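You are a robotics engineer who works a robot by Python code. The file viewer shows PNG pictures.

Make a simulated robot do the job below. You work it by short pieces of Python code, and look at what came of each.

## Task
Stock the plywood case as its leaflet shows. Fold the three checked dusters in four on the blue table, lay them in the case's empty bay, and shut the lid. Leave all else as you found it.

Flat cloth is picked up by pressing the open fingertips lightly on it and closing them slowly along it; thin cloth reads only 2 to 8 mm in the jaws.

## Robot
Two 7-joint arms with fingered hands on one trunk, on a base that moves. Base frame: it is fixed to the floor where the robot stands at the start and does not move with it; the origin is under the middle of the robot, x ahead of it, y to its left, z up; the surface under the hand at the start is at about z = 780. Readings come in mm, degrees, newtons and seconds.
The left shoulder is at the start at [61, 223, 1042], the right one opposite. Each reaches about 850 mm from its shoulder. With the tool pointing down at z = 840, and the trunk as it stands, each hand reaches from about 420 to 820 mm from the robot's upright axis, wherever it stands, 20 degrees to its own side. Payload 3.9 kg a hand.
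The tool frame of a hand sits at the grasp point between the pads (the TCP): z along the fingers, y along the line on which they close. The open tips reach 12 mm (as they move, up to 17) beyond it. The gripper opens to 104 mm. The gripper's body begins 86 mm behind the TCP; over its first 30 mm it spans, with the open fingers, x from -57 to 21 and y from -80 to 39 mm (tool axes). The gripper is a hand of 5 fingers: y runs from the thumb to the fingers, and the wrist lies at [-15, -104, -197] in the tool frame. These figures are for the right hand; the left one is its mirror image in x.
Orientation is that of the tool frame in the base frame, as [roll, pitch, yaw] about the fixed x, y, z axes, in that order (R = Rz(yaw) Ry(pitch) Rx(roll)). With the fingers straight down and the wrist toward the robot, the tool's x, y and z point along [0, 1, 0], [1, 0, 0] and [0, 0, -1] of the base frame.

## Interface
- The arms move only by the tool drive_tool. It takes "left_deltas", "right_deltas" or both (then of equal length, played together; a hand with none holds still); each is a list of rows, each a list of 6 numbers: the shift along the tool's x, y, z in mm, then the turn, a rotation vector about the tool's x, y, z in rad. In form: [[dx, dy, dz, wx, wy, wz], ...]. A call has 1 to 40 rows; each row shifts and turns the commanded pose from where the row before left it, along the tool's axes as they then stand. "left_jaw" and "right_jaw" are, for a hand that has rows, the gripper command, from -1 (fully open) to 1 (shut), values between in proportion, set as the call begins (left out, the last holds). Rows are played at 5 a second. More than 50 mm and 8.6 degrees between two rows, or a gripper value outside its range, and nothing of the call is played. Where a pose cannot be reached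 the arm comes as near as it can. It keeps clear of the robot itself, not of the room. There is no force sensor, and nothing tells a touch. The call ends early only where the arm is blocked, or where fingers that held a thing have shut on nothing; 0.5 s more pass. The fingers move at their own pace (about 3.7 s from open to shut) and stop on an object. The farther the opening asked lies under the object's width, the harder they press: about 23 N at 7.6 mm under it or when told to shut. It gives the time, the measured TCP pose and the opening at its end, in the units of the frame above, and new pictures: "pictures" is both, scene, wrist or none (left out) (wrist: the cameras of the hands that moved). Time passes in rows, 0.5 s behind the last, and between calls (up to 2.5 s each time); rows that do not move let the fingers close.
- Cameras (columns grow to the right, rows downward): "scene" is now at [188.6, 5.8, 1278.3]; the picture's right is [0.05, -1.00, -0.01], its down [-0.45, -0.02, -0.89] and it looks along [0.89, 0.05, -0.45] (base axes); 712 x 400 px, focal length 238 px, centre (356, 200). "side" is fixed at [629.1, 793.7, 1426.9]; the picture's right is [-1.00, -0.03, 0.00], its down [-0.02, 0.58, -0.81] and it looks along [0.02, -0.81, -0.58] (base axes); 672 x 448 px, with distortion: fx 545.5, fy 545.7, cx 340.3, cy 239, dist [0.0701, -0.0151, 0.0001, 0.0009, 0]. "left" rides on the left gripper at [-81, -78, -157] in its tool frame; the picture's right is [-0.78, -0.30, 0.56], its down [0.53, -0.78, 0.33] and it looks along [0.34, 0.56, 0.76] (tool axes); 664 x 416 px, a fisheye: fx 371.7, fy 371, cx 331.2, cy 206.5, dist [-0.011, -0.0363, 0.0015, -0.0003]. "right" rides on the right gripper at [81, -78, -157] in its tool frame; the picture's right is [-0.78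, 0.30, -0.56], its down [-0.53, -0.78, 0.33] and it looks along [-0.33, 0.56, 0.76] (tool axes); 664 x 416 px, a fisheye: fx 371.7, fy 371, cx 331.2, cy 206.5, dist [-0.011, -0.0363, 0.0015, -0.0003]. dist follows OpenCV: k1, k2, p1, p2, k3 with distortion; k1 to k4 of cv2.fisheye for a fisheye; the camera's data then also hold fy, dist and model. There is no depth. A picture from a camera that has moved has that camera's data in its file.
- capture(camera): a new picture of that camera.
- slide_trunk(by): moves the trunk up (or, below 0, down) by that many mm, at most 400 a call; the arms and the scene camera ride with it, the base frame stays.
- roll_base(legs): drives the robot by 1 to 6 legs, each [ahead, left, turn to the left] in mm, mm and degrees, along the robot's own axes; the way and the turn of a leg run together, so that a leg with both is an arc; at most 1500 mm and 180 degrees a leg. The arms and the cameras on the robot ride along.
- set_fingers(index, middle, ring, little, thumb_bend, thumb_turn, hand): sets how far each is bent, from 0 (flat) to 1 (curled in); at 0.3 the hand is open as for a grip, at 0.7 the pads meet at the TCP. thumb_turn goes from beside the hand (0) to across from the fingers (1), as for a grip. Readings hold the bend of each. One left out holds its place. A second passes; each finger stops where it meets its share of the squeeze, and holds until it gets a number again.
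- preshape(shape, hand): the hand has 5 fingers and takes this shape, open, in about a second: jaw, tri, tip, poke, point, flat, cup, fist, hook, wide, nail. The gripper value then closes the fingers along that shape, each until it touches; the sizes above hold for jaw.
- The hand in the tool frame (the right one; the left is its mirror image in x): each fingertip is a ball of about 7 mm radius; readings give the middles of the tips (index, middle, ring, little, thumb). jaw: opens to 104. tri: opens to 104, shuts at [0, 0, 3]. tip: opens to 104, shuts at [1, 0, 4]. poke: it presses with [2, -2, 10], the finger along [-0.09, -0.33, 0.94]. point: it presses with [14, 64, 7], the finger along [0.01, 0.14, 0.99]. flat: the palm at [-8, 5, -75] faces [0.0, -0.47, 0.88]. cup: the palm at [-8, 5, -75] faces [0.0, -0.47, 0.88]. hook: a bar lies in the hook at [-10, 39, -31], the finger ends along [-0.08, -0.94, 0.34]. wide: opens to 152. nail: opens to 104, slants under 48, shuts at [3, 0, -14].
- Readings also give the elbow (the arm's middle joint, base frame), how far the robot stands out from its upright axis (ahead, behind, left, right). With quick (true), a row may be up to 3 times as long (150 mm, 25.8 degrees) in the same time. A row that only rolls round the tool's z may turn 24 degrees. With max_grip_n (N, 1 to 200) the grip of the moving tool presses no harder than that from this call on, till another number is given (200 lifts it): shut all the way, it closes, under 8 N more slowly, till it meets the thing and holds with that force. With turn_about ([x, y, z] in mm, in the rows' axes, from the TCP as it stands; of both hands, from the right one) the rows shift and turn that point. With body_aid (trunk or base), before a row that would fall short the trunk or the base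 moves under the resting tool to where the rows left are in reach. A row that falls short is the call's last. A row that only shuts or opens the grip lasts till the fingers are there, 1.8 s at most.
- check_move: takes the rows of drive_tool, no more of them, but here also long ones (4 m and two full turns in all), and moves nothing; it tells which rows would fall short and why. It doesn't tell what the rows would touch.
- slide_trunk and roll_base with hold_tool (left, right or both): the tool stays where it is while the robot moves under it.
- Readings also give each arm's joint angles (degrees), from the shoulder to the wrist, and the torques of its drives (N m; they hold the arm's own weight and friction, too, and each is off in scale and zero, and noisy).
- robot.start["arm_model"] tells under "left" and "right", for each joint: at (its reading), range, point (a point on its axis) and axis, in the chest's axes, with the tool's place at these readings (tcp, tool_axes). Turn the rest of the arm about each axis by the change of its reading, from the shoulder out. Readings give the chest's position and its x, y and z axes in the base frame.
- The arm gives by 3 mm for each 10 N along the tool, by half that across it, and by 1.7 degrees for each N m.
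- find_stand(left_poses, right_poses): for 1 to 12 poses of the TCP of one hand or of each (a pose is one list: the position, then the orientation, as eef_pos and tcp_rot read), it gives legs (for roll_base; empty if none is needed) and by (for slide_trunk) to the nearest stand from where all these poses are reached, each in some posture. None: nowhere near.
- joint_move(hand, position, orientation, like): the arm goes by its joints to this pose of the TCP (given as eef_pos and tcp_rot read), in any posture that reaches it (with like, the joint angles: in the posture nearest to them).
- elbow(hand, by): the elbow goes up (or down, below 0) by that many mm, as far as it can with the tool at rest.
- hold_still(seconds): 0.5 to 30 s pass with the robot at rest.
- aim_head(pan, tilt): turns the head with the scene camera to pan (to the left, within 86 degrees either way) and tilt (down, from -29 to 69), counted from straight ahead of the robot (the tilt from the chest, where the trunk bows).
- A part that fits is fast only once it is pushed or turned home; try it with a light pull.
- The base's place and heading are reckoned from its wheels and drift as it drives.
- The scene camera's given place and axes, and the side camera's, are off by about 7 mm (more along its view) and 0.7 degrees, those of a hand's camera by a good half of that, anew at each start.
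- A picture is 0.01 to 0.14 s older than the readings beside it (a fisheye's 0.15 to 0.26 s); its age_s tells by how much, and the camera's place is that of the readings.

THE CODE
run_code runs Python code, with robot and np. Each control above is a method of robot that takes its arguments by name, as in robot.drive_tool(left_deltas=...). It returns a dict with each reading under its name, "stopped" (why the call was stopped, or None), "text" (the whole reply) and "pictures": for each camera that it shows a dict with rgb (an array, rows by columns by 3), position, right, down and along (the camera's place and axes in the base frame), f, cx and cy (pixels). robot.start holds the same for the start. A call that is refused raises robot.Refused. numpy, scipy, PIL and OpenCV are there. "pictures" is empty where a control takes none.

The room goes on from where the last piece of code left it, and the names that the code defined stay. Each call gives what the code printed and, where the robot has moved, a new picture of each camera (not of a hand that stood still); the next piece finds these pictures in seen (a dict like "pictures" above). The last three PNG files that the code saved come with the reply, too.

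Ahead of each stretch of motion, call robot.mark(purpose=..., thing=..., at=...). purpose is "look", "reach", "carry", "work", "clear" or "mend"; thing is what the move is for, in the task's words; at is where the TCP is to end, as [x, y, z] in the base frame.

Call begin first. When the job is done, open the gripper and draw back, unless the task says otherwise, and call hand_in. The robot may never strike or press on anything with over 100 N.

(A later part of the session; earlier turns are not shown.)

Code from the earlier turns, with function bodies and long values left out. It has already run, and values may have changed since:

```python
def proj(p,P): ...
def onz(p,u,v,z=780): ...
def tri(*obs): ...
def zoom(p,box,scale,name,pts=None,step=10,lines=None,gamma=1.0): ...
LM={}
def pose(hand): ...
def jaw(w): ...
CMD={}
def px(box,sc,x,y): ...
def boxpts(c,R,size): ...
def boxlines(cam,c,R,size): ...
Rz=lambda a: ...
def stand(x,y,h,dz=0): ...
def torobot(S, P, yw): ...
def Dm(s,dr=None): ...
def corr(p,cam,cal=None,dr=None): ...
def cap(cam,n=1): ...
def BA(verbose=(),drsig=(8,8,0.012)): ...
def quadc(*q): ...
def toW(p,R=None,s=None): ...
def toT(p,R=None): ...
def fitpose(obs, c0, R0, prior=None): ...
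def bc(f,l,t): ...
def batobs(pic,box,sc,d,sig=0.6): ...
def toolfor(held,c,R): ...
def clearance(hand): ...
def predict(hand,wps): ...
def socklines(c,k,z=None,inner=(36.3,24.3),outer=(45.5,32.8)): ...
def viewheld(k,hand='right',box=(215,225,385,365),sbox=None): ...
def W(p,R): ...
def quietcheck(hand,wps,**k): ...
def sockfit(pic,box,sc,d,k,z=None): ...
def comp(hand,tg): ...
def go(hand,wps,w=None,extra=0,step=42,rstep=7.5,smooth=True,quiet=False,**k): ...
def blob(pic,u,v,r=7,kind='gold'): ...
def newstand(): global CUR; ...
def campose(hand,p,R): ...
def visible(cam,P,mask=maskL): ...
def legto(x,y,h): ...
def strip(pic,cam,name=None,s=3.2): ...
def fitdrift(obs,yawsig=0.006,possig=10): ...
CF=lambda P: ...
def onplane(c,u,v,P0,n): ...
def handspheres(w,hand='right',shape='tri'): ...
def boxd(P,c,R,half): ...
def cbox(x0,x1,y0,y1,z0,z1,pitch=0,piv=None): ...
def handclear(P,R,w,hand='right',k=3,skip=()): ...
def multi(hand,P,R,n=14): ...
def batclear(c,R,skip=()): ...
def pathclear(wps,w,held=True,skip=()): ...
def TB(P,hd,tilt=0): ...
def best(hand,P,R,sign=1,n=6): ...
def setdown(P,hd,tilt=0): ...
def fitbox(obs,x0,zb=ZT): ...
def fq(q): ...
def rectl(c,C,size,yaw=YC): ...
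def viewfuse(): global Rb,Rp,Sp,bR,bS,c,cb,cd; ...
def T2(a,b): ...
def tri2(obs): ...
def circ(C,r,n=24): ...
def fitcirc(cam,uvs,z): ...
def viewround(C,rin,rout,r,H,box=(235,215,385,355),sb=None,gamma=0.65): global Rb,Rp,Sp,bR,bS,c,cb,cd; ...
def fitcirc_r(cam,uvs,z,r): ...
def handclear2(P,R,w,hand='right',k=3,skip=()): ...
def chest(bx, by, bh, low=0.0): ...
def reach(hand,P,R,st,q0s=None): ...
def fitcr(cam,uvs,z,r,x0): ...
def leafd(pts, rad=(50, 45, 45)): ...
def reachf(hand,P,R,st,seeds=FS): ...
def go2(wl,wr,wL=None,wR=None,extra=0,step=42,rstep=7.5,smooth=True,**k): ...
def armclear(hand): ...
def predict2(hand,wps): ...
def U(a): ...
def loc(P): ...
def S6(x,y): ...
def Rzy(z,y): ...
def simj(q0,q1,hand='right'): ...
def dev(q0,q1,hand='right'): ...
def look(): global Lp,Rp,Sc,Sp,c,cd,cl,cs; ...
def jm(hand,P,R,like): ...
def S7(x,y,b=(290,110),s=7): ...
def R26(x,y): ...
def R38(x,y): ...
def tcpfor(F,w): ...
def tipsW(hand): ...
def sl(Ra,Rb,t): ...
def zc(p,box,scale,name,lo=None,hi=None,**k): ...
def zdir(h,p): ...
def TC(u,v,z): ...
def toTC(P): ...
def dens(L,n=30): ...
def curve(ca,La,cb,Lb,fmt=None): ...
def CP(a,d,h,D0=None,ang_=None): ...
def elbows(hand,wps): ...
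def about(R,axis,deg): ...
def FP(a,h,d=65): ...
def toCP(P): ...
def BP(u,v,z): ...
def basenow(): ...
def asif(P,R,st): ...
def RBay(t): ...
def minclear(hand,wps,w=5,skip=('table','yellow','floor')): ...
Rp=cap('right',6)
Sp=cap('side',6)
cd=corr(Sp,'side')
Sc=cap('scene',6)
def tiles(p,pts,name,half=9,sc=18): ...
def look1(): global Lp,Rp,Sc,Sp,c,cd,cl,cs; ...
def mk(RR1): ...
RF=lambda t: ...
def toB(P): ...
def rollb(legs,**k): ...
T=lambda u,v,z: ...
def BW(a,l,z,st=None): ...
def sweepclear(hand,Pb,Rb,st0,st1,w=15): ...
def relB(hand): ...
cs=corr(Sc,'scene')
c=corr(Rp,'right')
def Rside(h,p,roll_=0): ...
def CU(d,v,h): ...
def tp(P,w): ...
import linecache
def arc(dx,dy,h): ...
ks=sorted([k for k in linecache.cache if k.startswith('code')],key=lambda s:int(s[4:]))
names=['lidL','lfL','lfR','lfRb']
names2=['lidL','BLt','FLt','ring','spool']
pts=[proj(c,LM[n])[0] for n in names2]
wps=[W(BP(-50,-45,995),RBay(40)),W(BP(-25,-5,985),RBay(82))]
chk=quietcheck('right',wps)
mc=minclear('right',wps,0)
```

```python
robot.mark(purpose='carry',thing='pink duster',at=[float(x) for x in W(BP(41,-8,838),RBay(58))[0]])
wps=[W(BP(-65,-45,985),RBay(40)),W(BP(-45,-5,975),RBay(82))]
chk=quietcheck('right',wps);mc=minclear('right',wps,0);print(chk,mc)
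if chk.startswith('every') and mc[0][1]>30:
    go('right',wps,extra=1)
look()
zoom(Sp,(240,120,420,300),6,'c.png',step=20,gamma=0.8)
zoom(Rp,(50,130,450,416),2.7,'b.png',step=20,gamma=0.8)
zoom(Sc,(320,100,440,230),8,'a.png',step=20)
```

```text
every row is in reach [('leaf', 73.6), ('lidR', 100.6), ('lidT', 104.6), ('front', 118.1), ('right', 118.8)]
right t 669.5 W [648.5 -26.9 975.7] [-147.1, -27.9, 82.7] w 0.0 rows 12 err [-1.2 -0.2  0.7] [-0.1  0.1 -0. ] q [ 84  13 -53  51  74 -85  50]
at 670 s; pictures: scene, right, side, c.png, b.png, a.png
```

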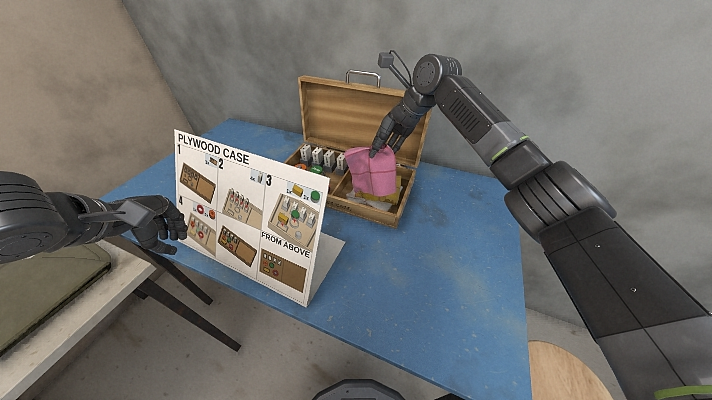

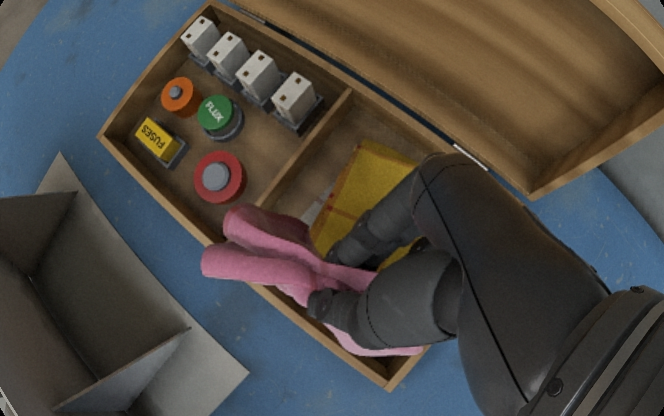

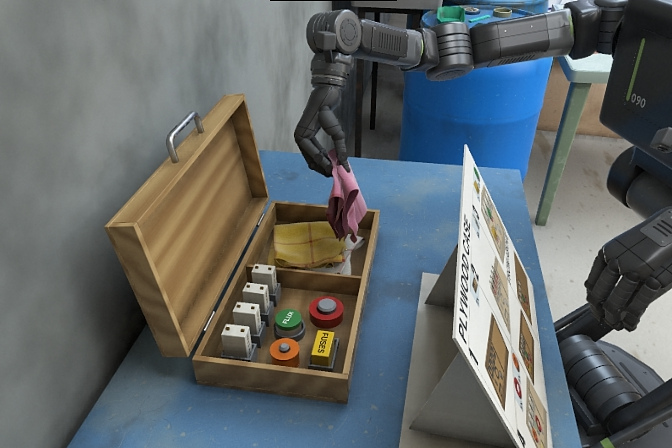

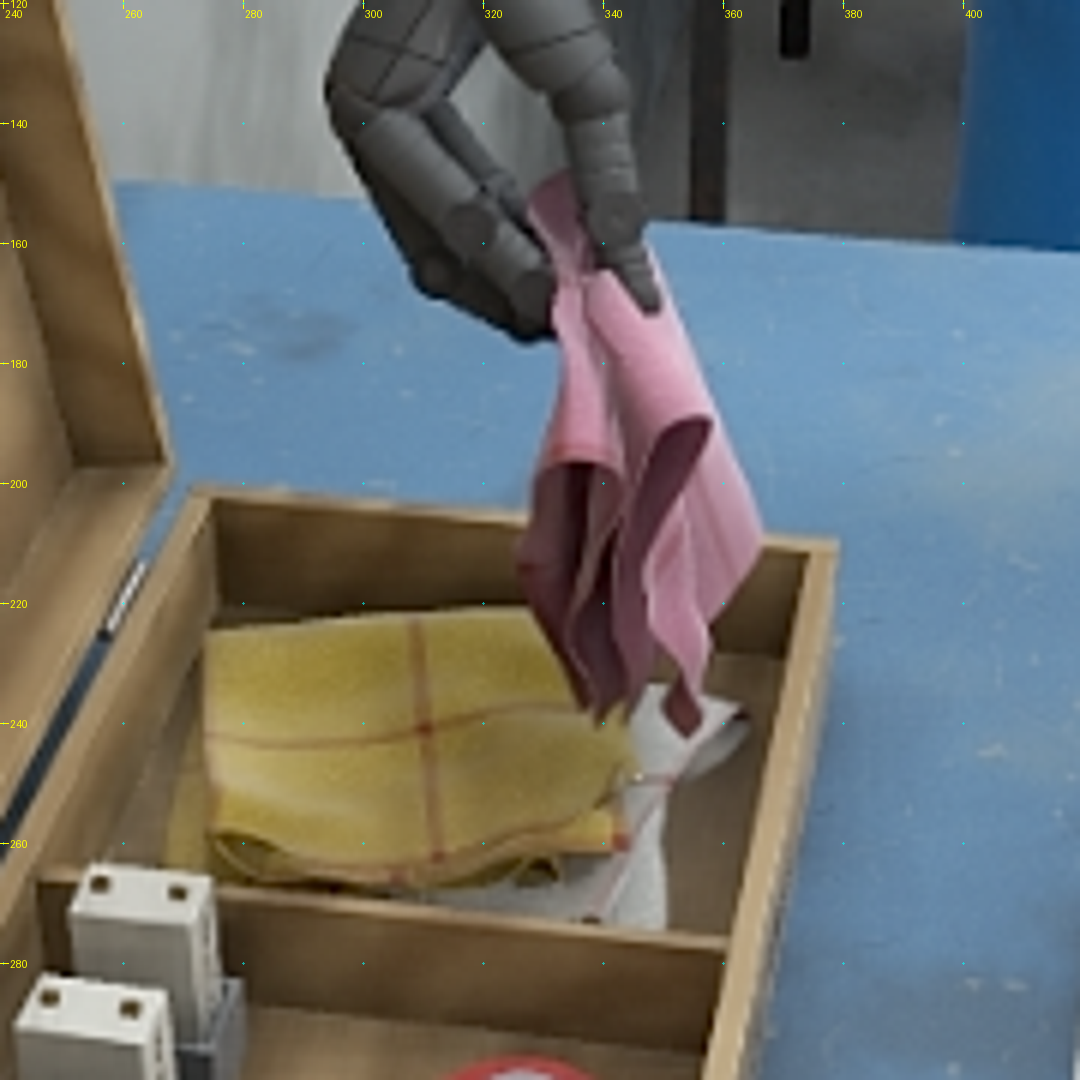

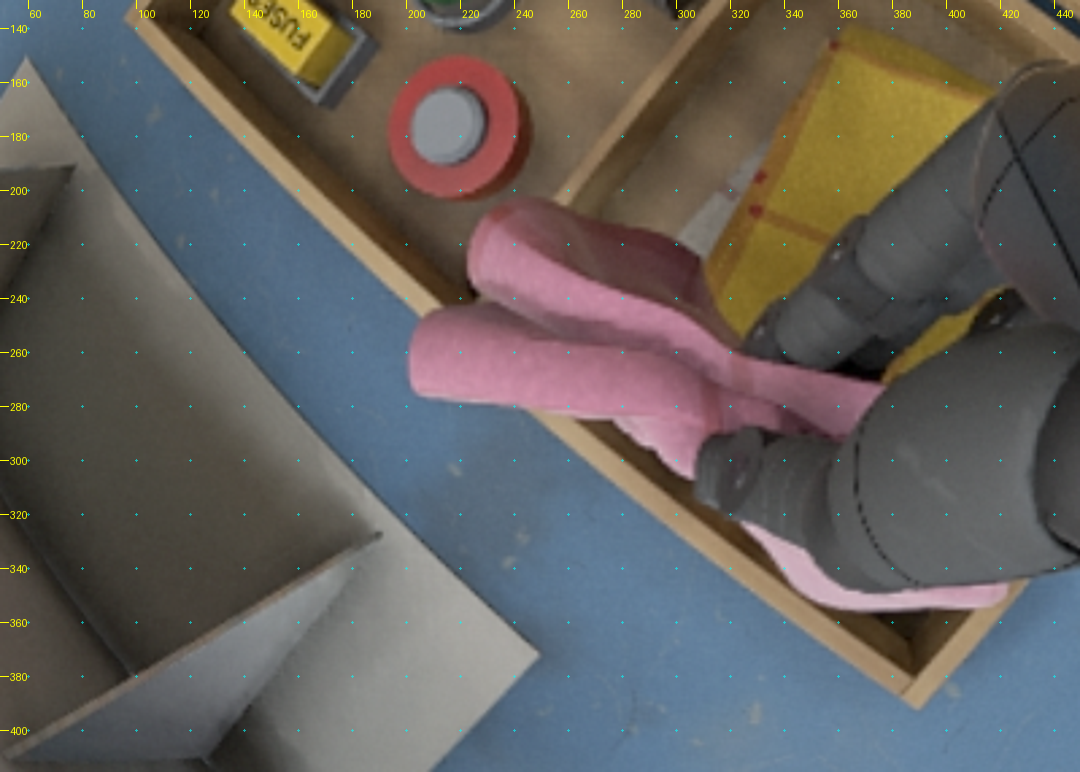

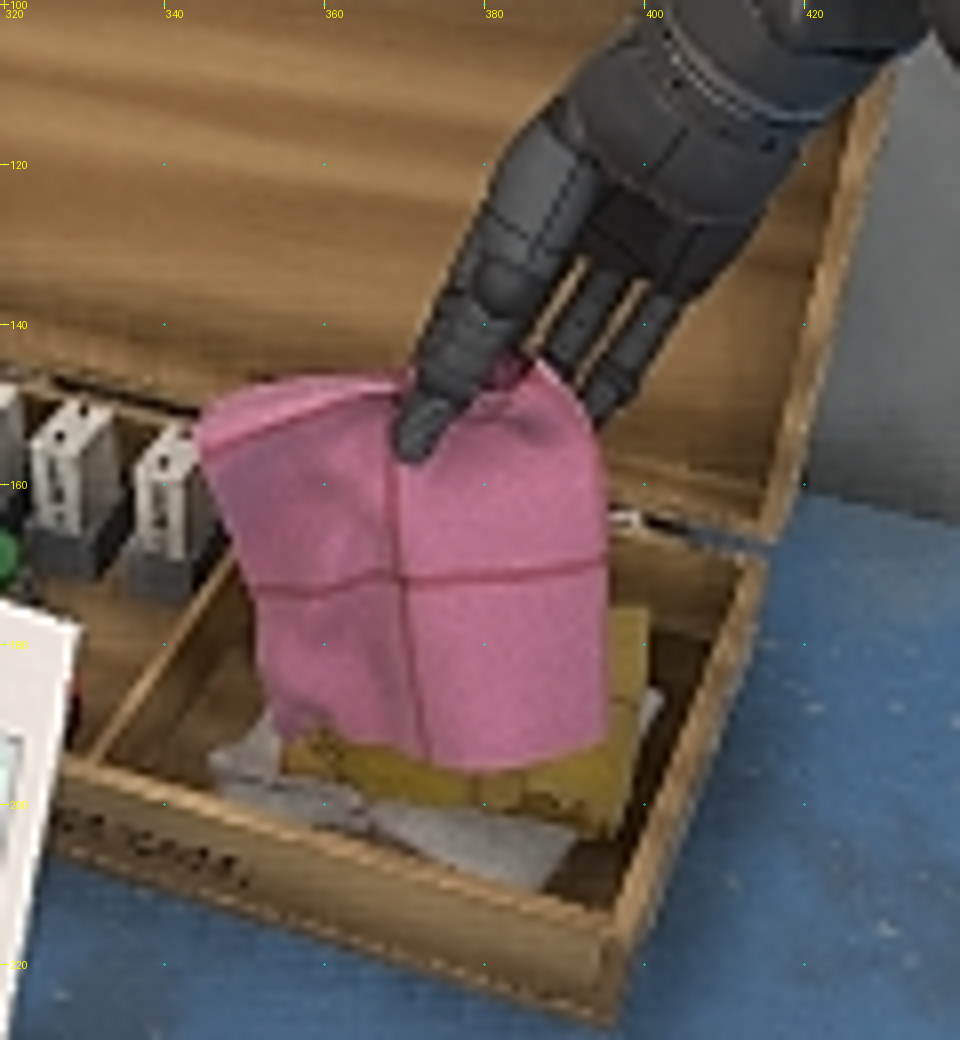

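```python
for nm,a,b in [('BL',(354.3,191.8),(353.5,242)),('Bmid',(378,196),(366,207)),('BR',(395.5,192),(366,207)),('TL',(345,157),(357.5,190)),('TL2',(344,153),(335,196))]:
    X,r=tri((cs,*a),(cd,*b)); print(nm,toB(X).round(0),r)
L=[proj(cd,[onz(cs,*a,z=z) for z in np.linspace(830,900,8)]) for a in [(378,196),(395.5,192),(354.3,191.8),(372.5,194)]]
zoom(Sp,(300,170,400,260),10,'c.png',step=20,gamma=0.8,lines=L,pts=[l[0] for l in L]+[l[4] for l in L])
for a in [(378,196),(395.5,192),(354.3,191.8)]: print([toB(onz(cs,*a,z=z)).round(0).tolist() for z in (850,860,870,880)])
```

```text
BL [-79.  30. 852.] [[0.2, -0.3], [0.4, 0.5]]
Bmid [-92. -46. 878.] [[0.6, -0.9], [1.0, 1.2]]
BR [-77. -81. 871.] [[-3.3, 4.5], [-4.8, -6.2]]
TL [-86.  51. 973.] [[0.1, -0.1], [0.2, 0.2]]
TL2 [-55.  67. 964.] [[0.8, -1.3], [1.6, 2.0]]
[[-69.0, -38.0, 850.0], [-79.0, -41.0, 860.0], [-88.0, -44.0, 870.0], [-98.0, -47.0, 880.0]]
[[-34.0, -80.0, 850.0], [-45.0, -82.0, 860.0], [-55.0, -84.0, 870.0], [-65.0, -86.0, 880.0]]
[[-79.0, 31.0, 850.0], [-88.0, 27.0, 860.0], [-97.0, 23.0, 870.0], [-107.0, 19.0, 880.0]]
at 670 s; pictures: c.png
```

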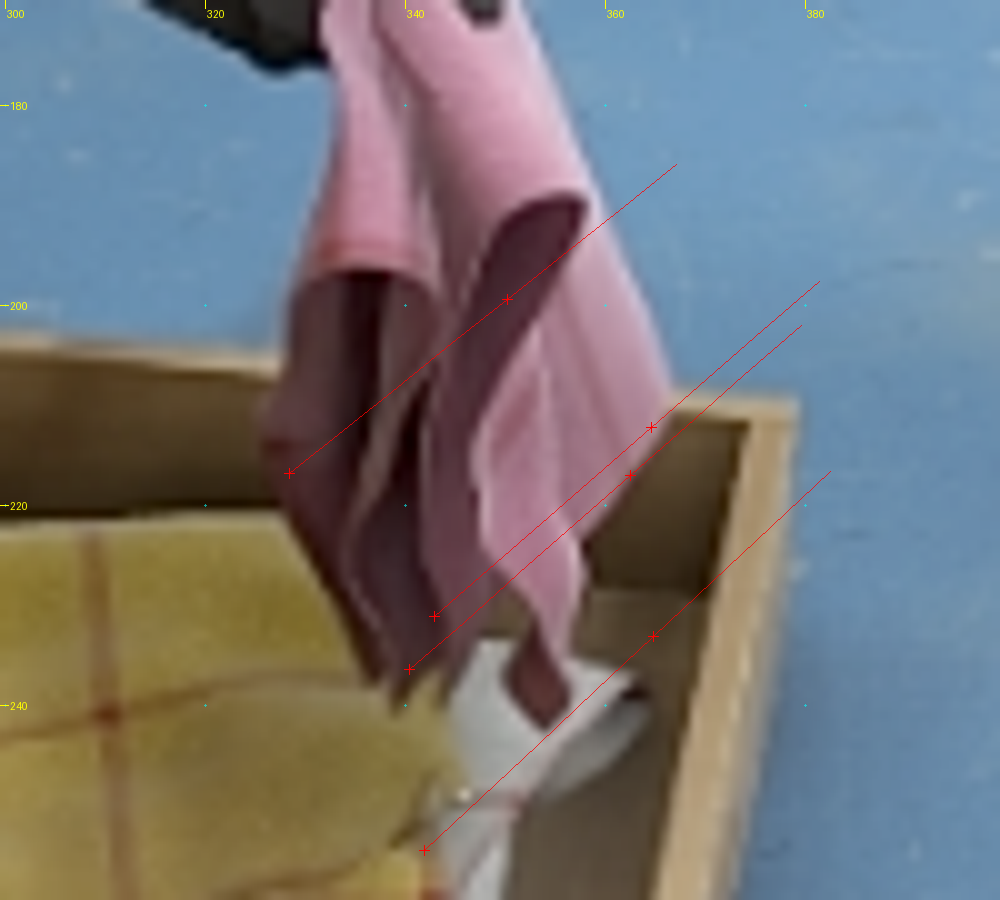

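```python
wps=[W(BP(-42,2,950),RBay(81))+(18,),W(BP(-37,2,934),RBay(79))+(14,),W(BP(-19,1,911),RBay(75))+(14,),W(BP(5,0,882),RBay(69))+(14,)]
chk=quietcheck('right',wps);mc=minclear('right',wps,0);print(chk,mc)
if chk.startswith('every') and mc[0][1]>20:
    go('right',wps)
look()
zoom(Sp,(240,140,400,290),6,'c.png',step=20,gamma=0.8)
zoom(Rp,(50,130,450,416),2.7,'b.png',step=20,gamma=0.8)
zoom(Sc,(320,120,440,230),8,'a.png',step=20)
```

```text
every row is in reach [('lidR', 57.1), ('lidP', 72.5), ('right', 74.8), ('back', 76.7), ('lidB', 77.8)]
right t 672.2 W [698.9 -30.5 882.7] [-161.3, -25.9, 89.0] w 0.0 rows 8 err [-1.1 -1.7  0.7] [ 0.1 -0.1  0.3] q [ 78  12 -58  46  66 -67  42]
at 673 s; pictures: scene, right, side, c.png, b.png, a.png
```

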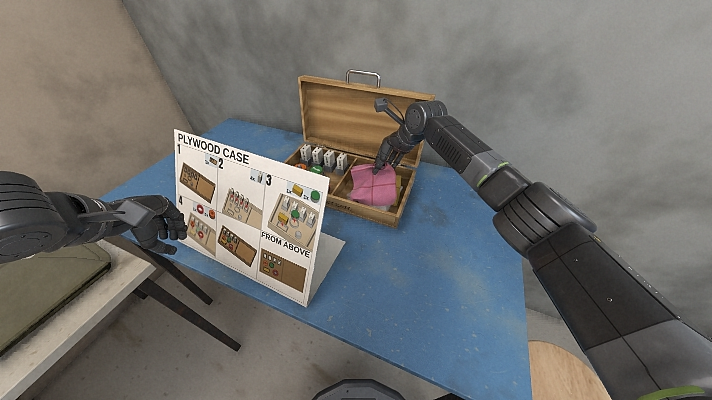

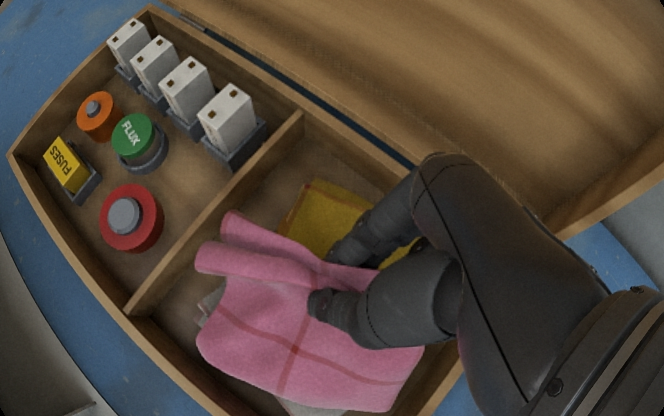

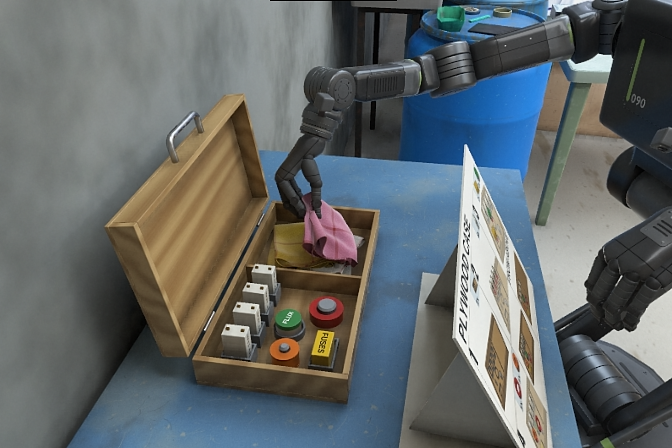

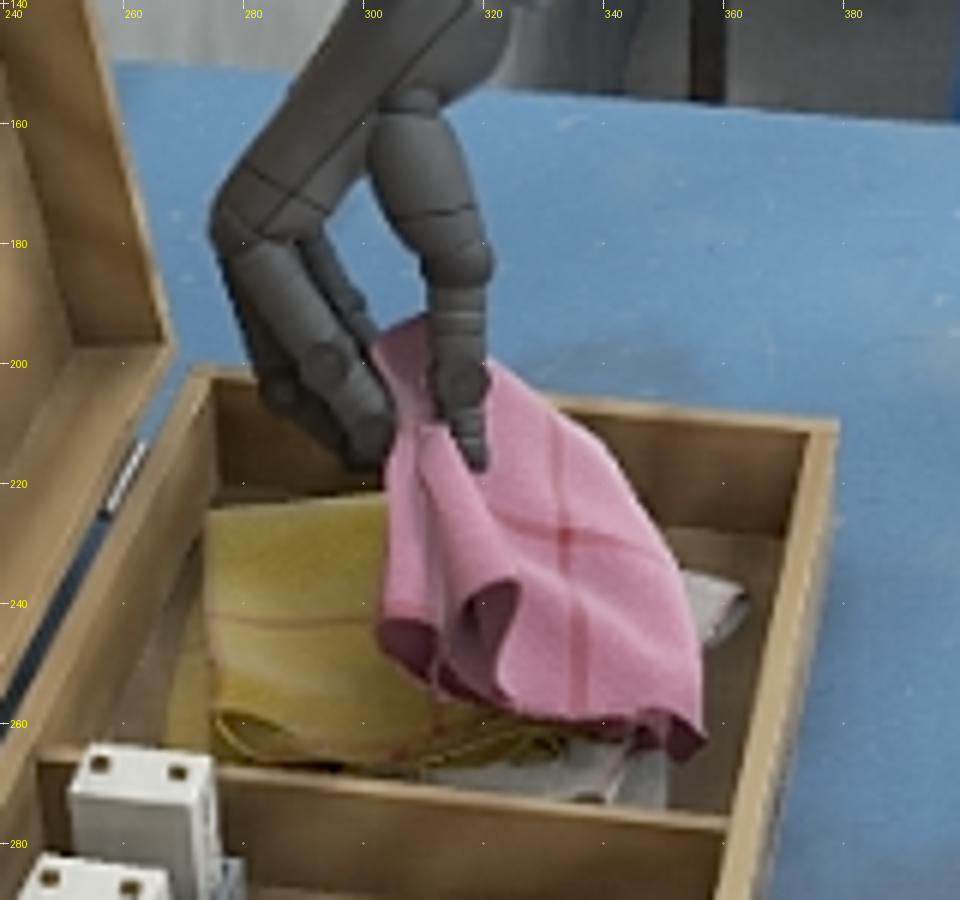

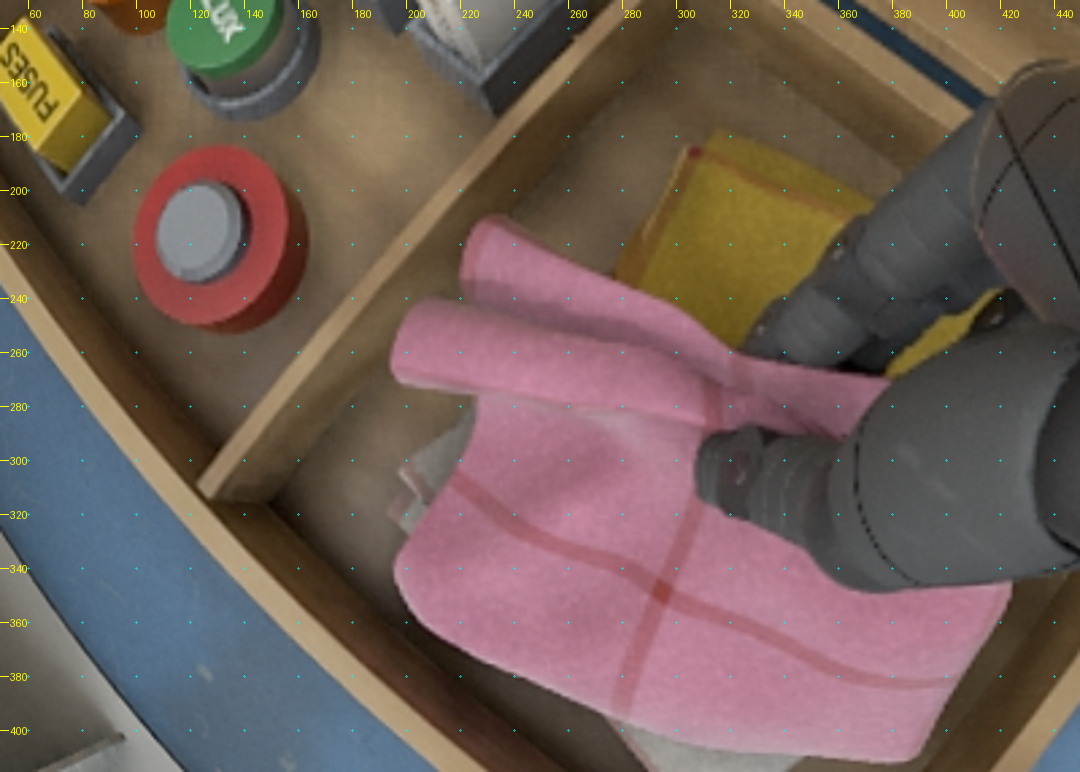

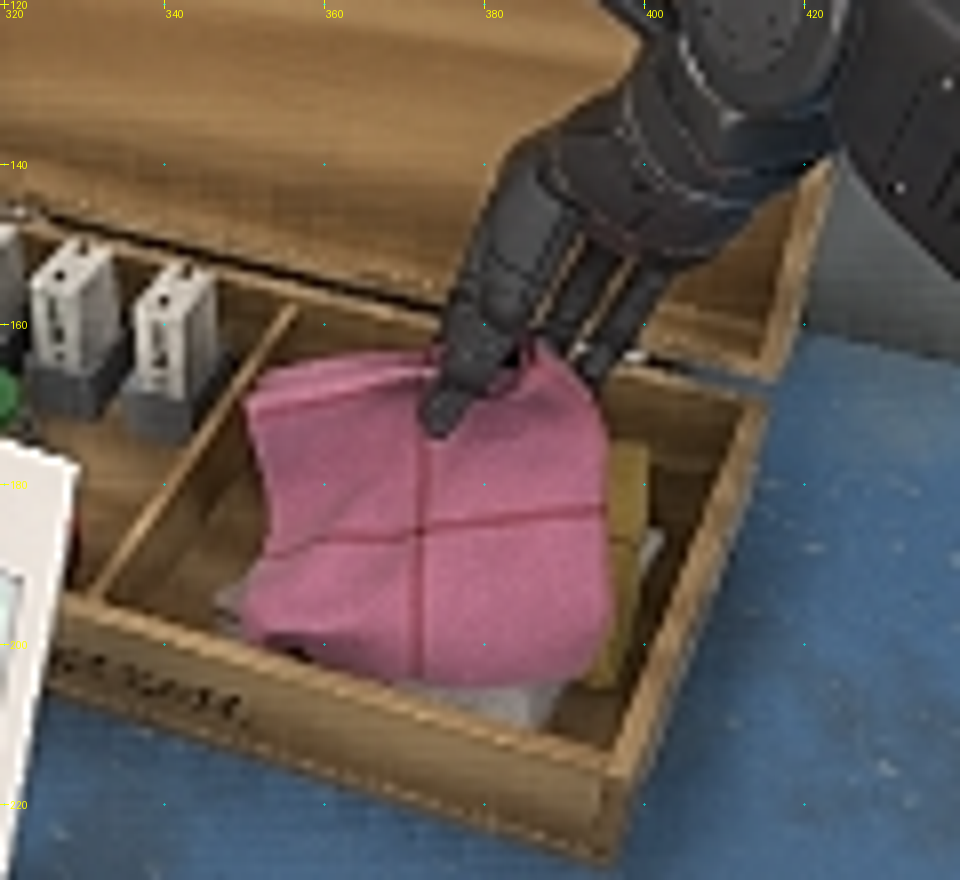

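```python
wps=[W(BP(29,-1,857),RBay(64))+(12,),W(BP(45,-2,839),RBay(58))+(9,)]
chk=quietcheck('right',wps);mc=minclear('right',wps,15);print(chk,mc)
if chk.startswith('every') and mc[0][1]>10:
    go('right',wps)
look()
zoom(Sp,(240,160,400,290),7,'c.png',step=20,gamma=0.8)
zoom(Rp,(50,130,450,416),2.7,'b.png',step=20,gamma=0.8)
zoom(Sc,(320,130,440,230),8,'a.png',step=20)
print(np.array([toB(t) for t in tipsW('right')]).round(1))
```

```text
every row is in reach [('back', 18.3), ('lidB', 22.9), ('lidR', 30.7), ('lidP', 39.7), ('right', 48.3)]
right t 675.6 W [737.9 -37.9 840.1] [-173.2, -23.5, 94.3] w 0.0 rows 6 err [-1.4 -1.5  1.1] [ 0.1 -0.  -0. ] q [ 75  11 -60  41  60 -54  37]
[[ 48.3   1.1 835.2]
 [ 49.1 -11.1 831.8]
 [ 52.1 -27.8 827.3]
 [ 57.3 -44.3 833.9]
 [ 34.6  -6.1 836. ]]
at 676 s; pictures: scene, right, side, c.png, b.png, a.png
```

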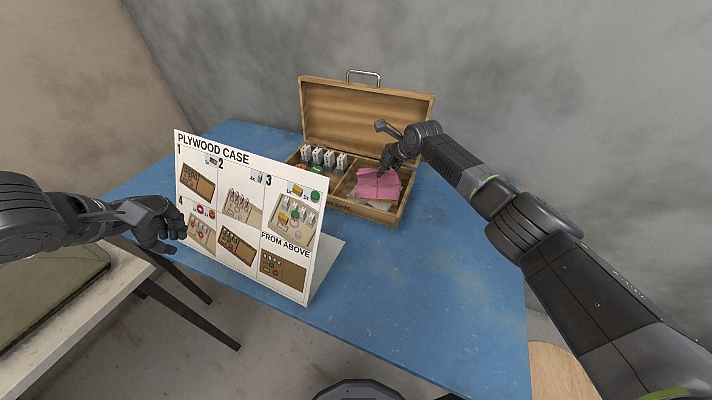

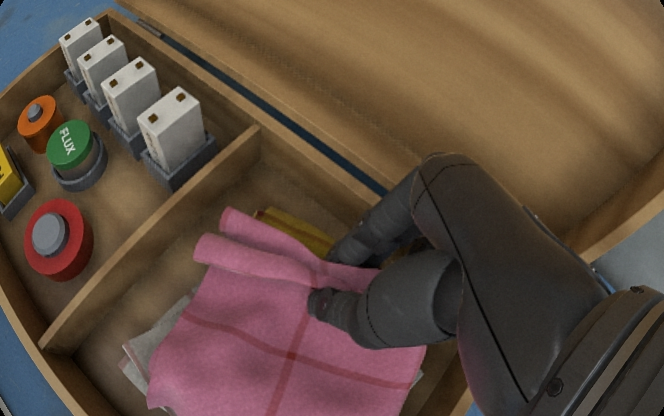

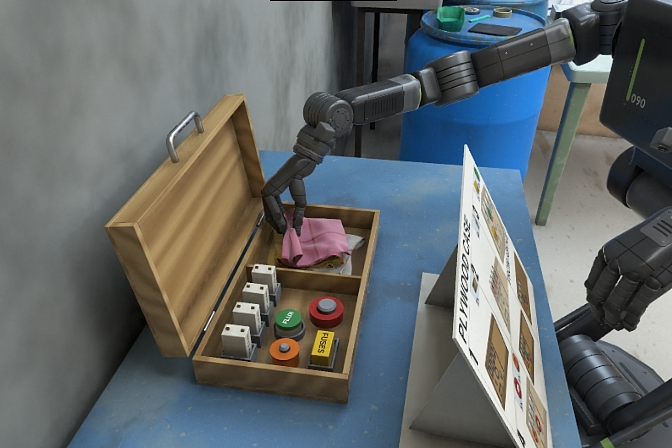

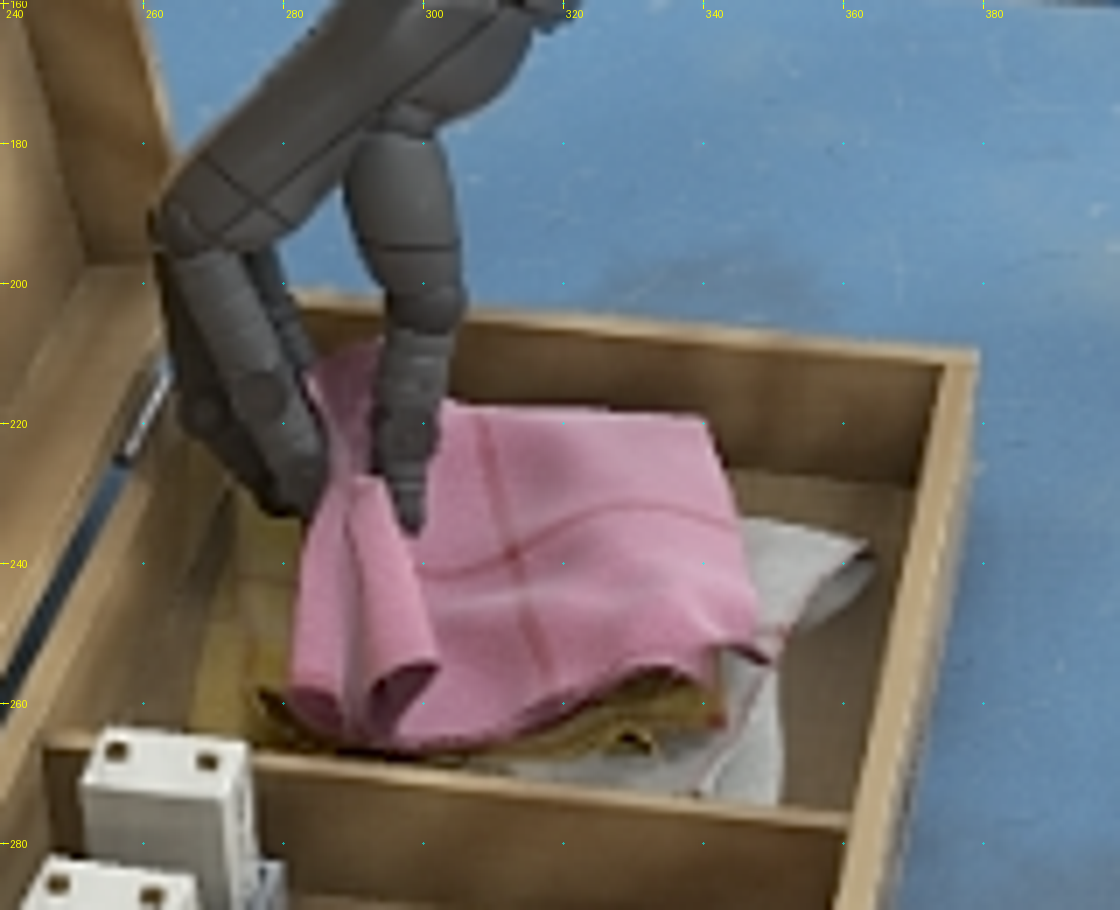

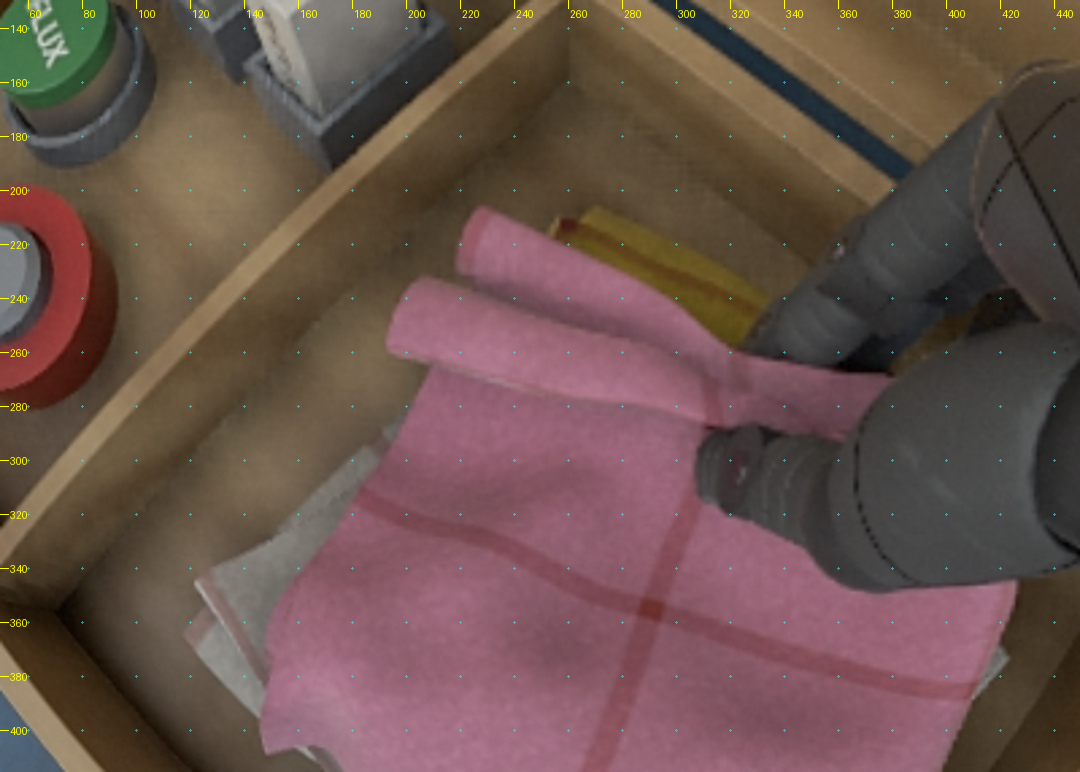

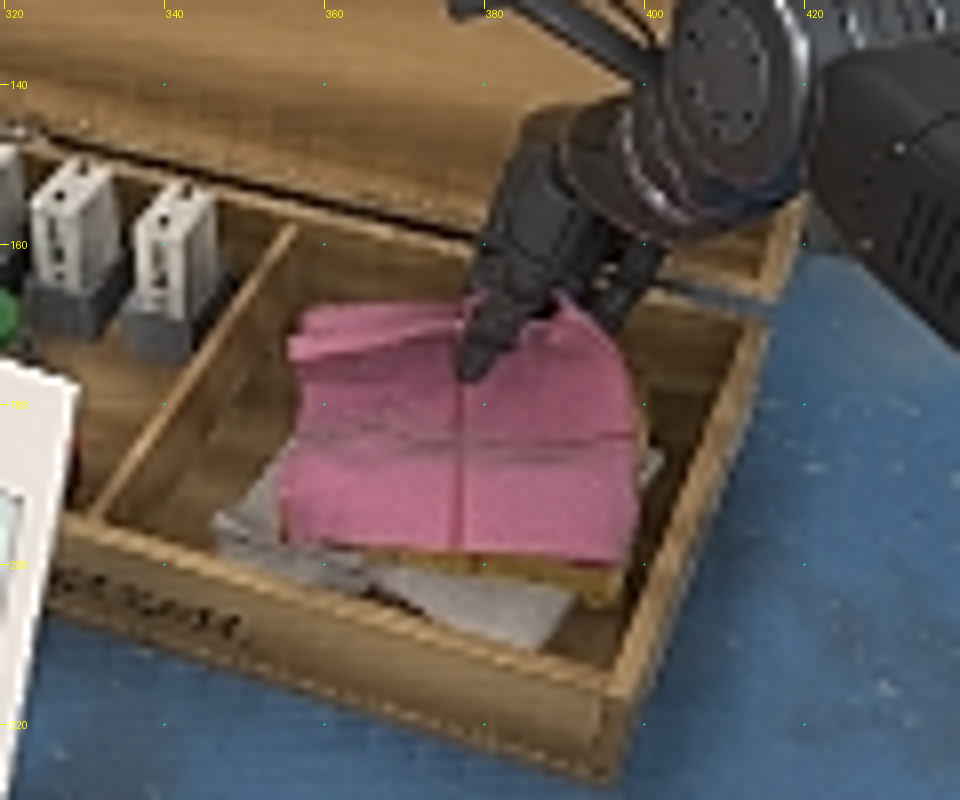

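```python
w1=[W(BP(50,-2,839),RBay(55))+(3,)]
w2=[W(BP(61,-2,845),RBay(46))+(10,),W(BP(65,-4,875),RBay(40))+(16,),W(BP(35,-45,945),RBay(35))]
print(quietcheck('right',w1+w2),minclear('right',w1+w2,15))
robot.mark(purpose='clear',thing='pink duster',at=list(map(float,w2[-1][0])))
r=go('right',w1,w=15,extra=3)
look()
zoom(Sp,(240,160,400,290),7,'c.png',step=20,gamma=0.8)
zoom(Rp,(50,130,450,416),2.7,'b.png',step=20,gamma=0.8)
zoom(Sc,(320,130,440,230),8,'a.png',step=20)
print(np.array([toB(t) for t in tipsW('right')]).round(1))
```

```text
every row is in reach [('back', 14.6), ('lidB', 20.1), ('lidR', 29.5), ('lidP', 37.7), ('right', 49.1)]
right t 676.9 W [743.4 -37.9 840.6] [-176.2, -22.9, 95.5] w 15.2 rows 5 err [-0.8 -0.9  1.6] [0.2 0.2 0. ] q [ 74  12 -60  43  58 -52  38]
[[ 61.9   9.  838.7]
 [ 65.5  -6.4 832. ]
 [ 71.3 -22.3 828.8]
 [ 79.4 -39.3 834.6]
 [ 35.4  -6.7 838.6]]
at 677 s; pictures: scene, right, side, c.png, b.png, a.png
```

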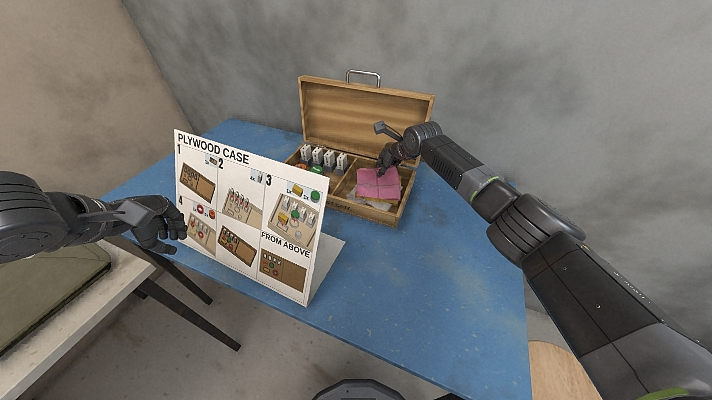

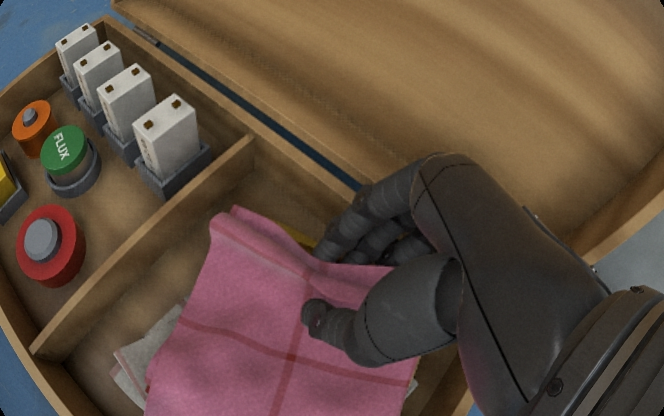

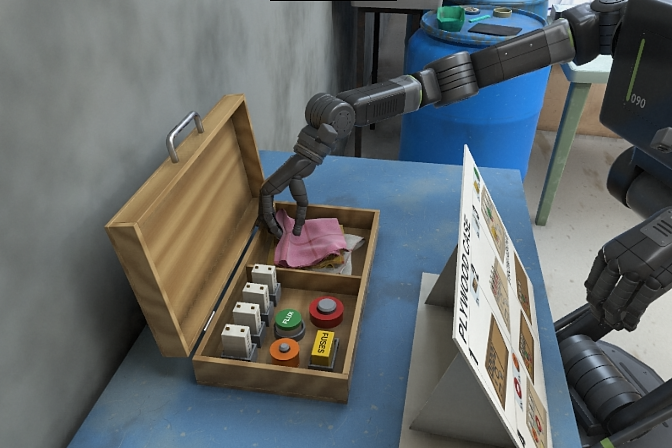

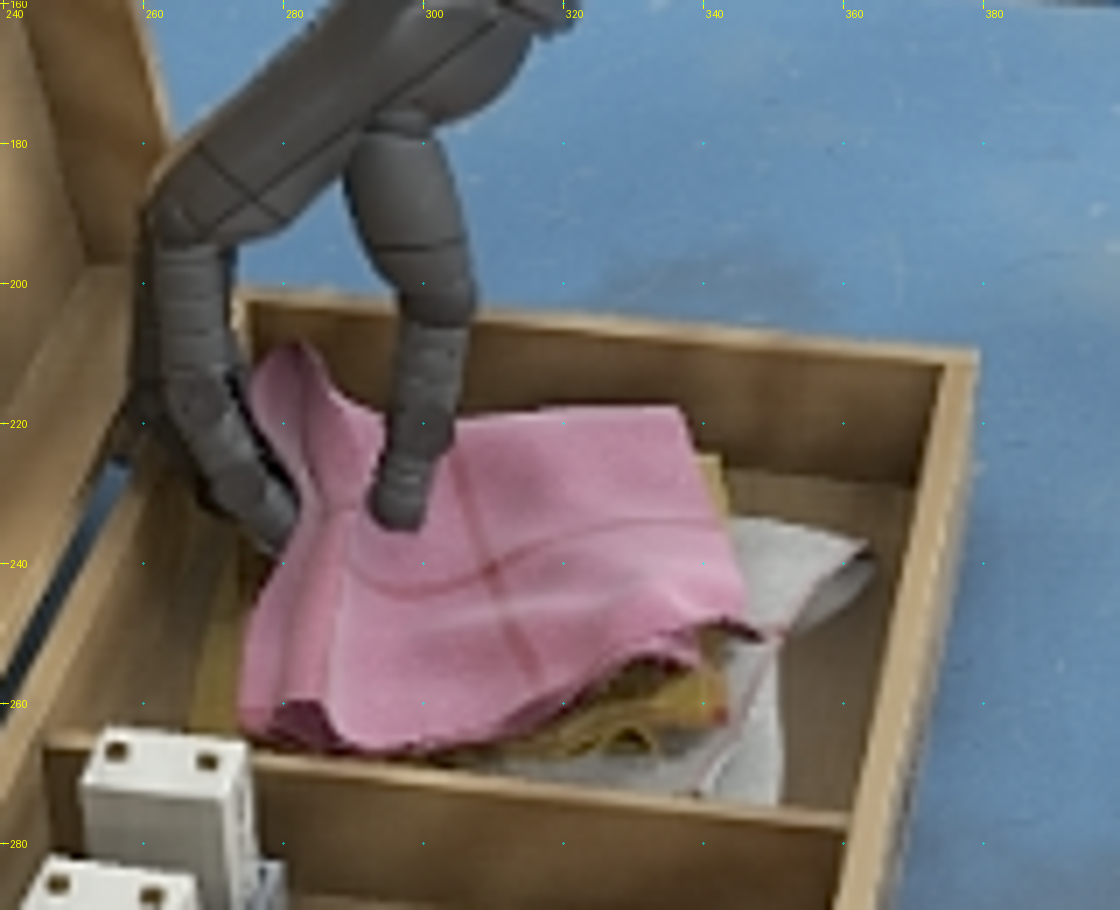

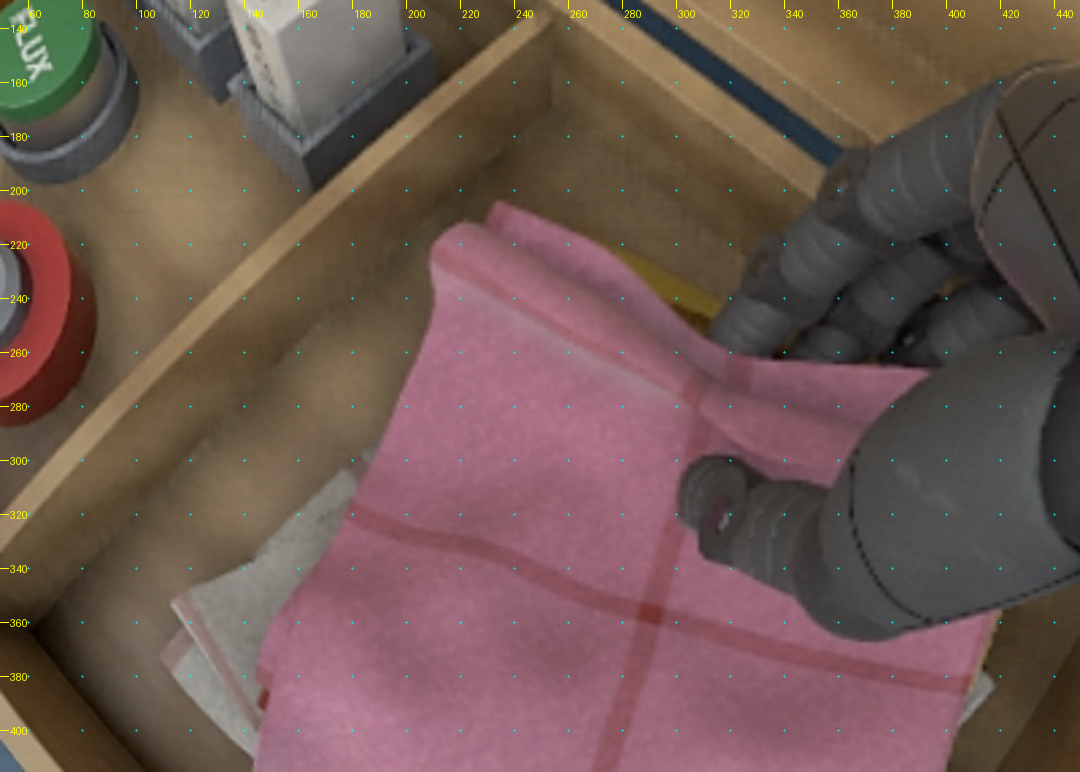

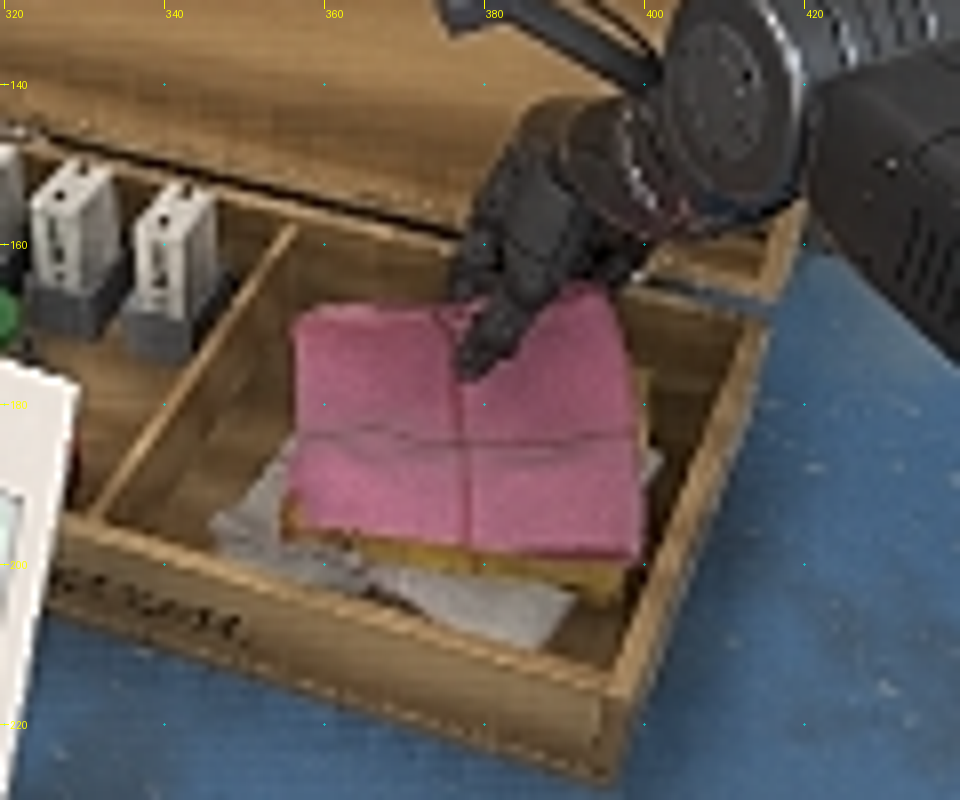

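```python
w2=[W(BP(64,-2,843),RBay(44))+(8,),W(BP(70,-4,875),RBay(36))+(14,),W(BP(45,-30,945),RBay(33))+(30,)]
chk=quietcheck('right',w2);mc=minclear('right',w2,15);print(chk,mc)
if chk.startswith('every') and mc[0][1]>7:
    go('right',w2)
look()
zoom(Sp,(240,160,400,290),7,'c.png',step=20,gamma=0.8)
zoom(Rp,(50,130,450,416),2.7,'b.png',step=20,gamma=0.8)
zoom(Sc,(320,130,440,230),8,'a.png',step=20)
```

```text
every row is in reach [('back', 12.5), ('lidB', 18.7), ('lidR', 30.3), ('lidP', 38.4), ('right', 52.9)]
right t 678.8 W [733.7 -65.3 945.8] [161.8, -14.8, 102.3] w 15.2 rows 7 err [-1.7 -1.1  0.8] [-0.1 -0.2  0.3] q [ 75  26 -63  77  35 -56  58]
at 679 s; pictures: scene, right, side, c.png, b.png, a.png
```

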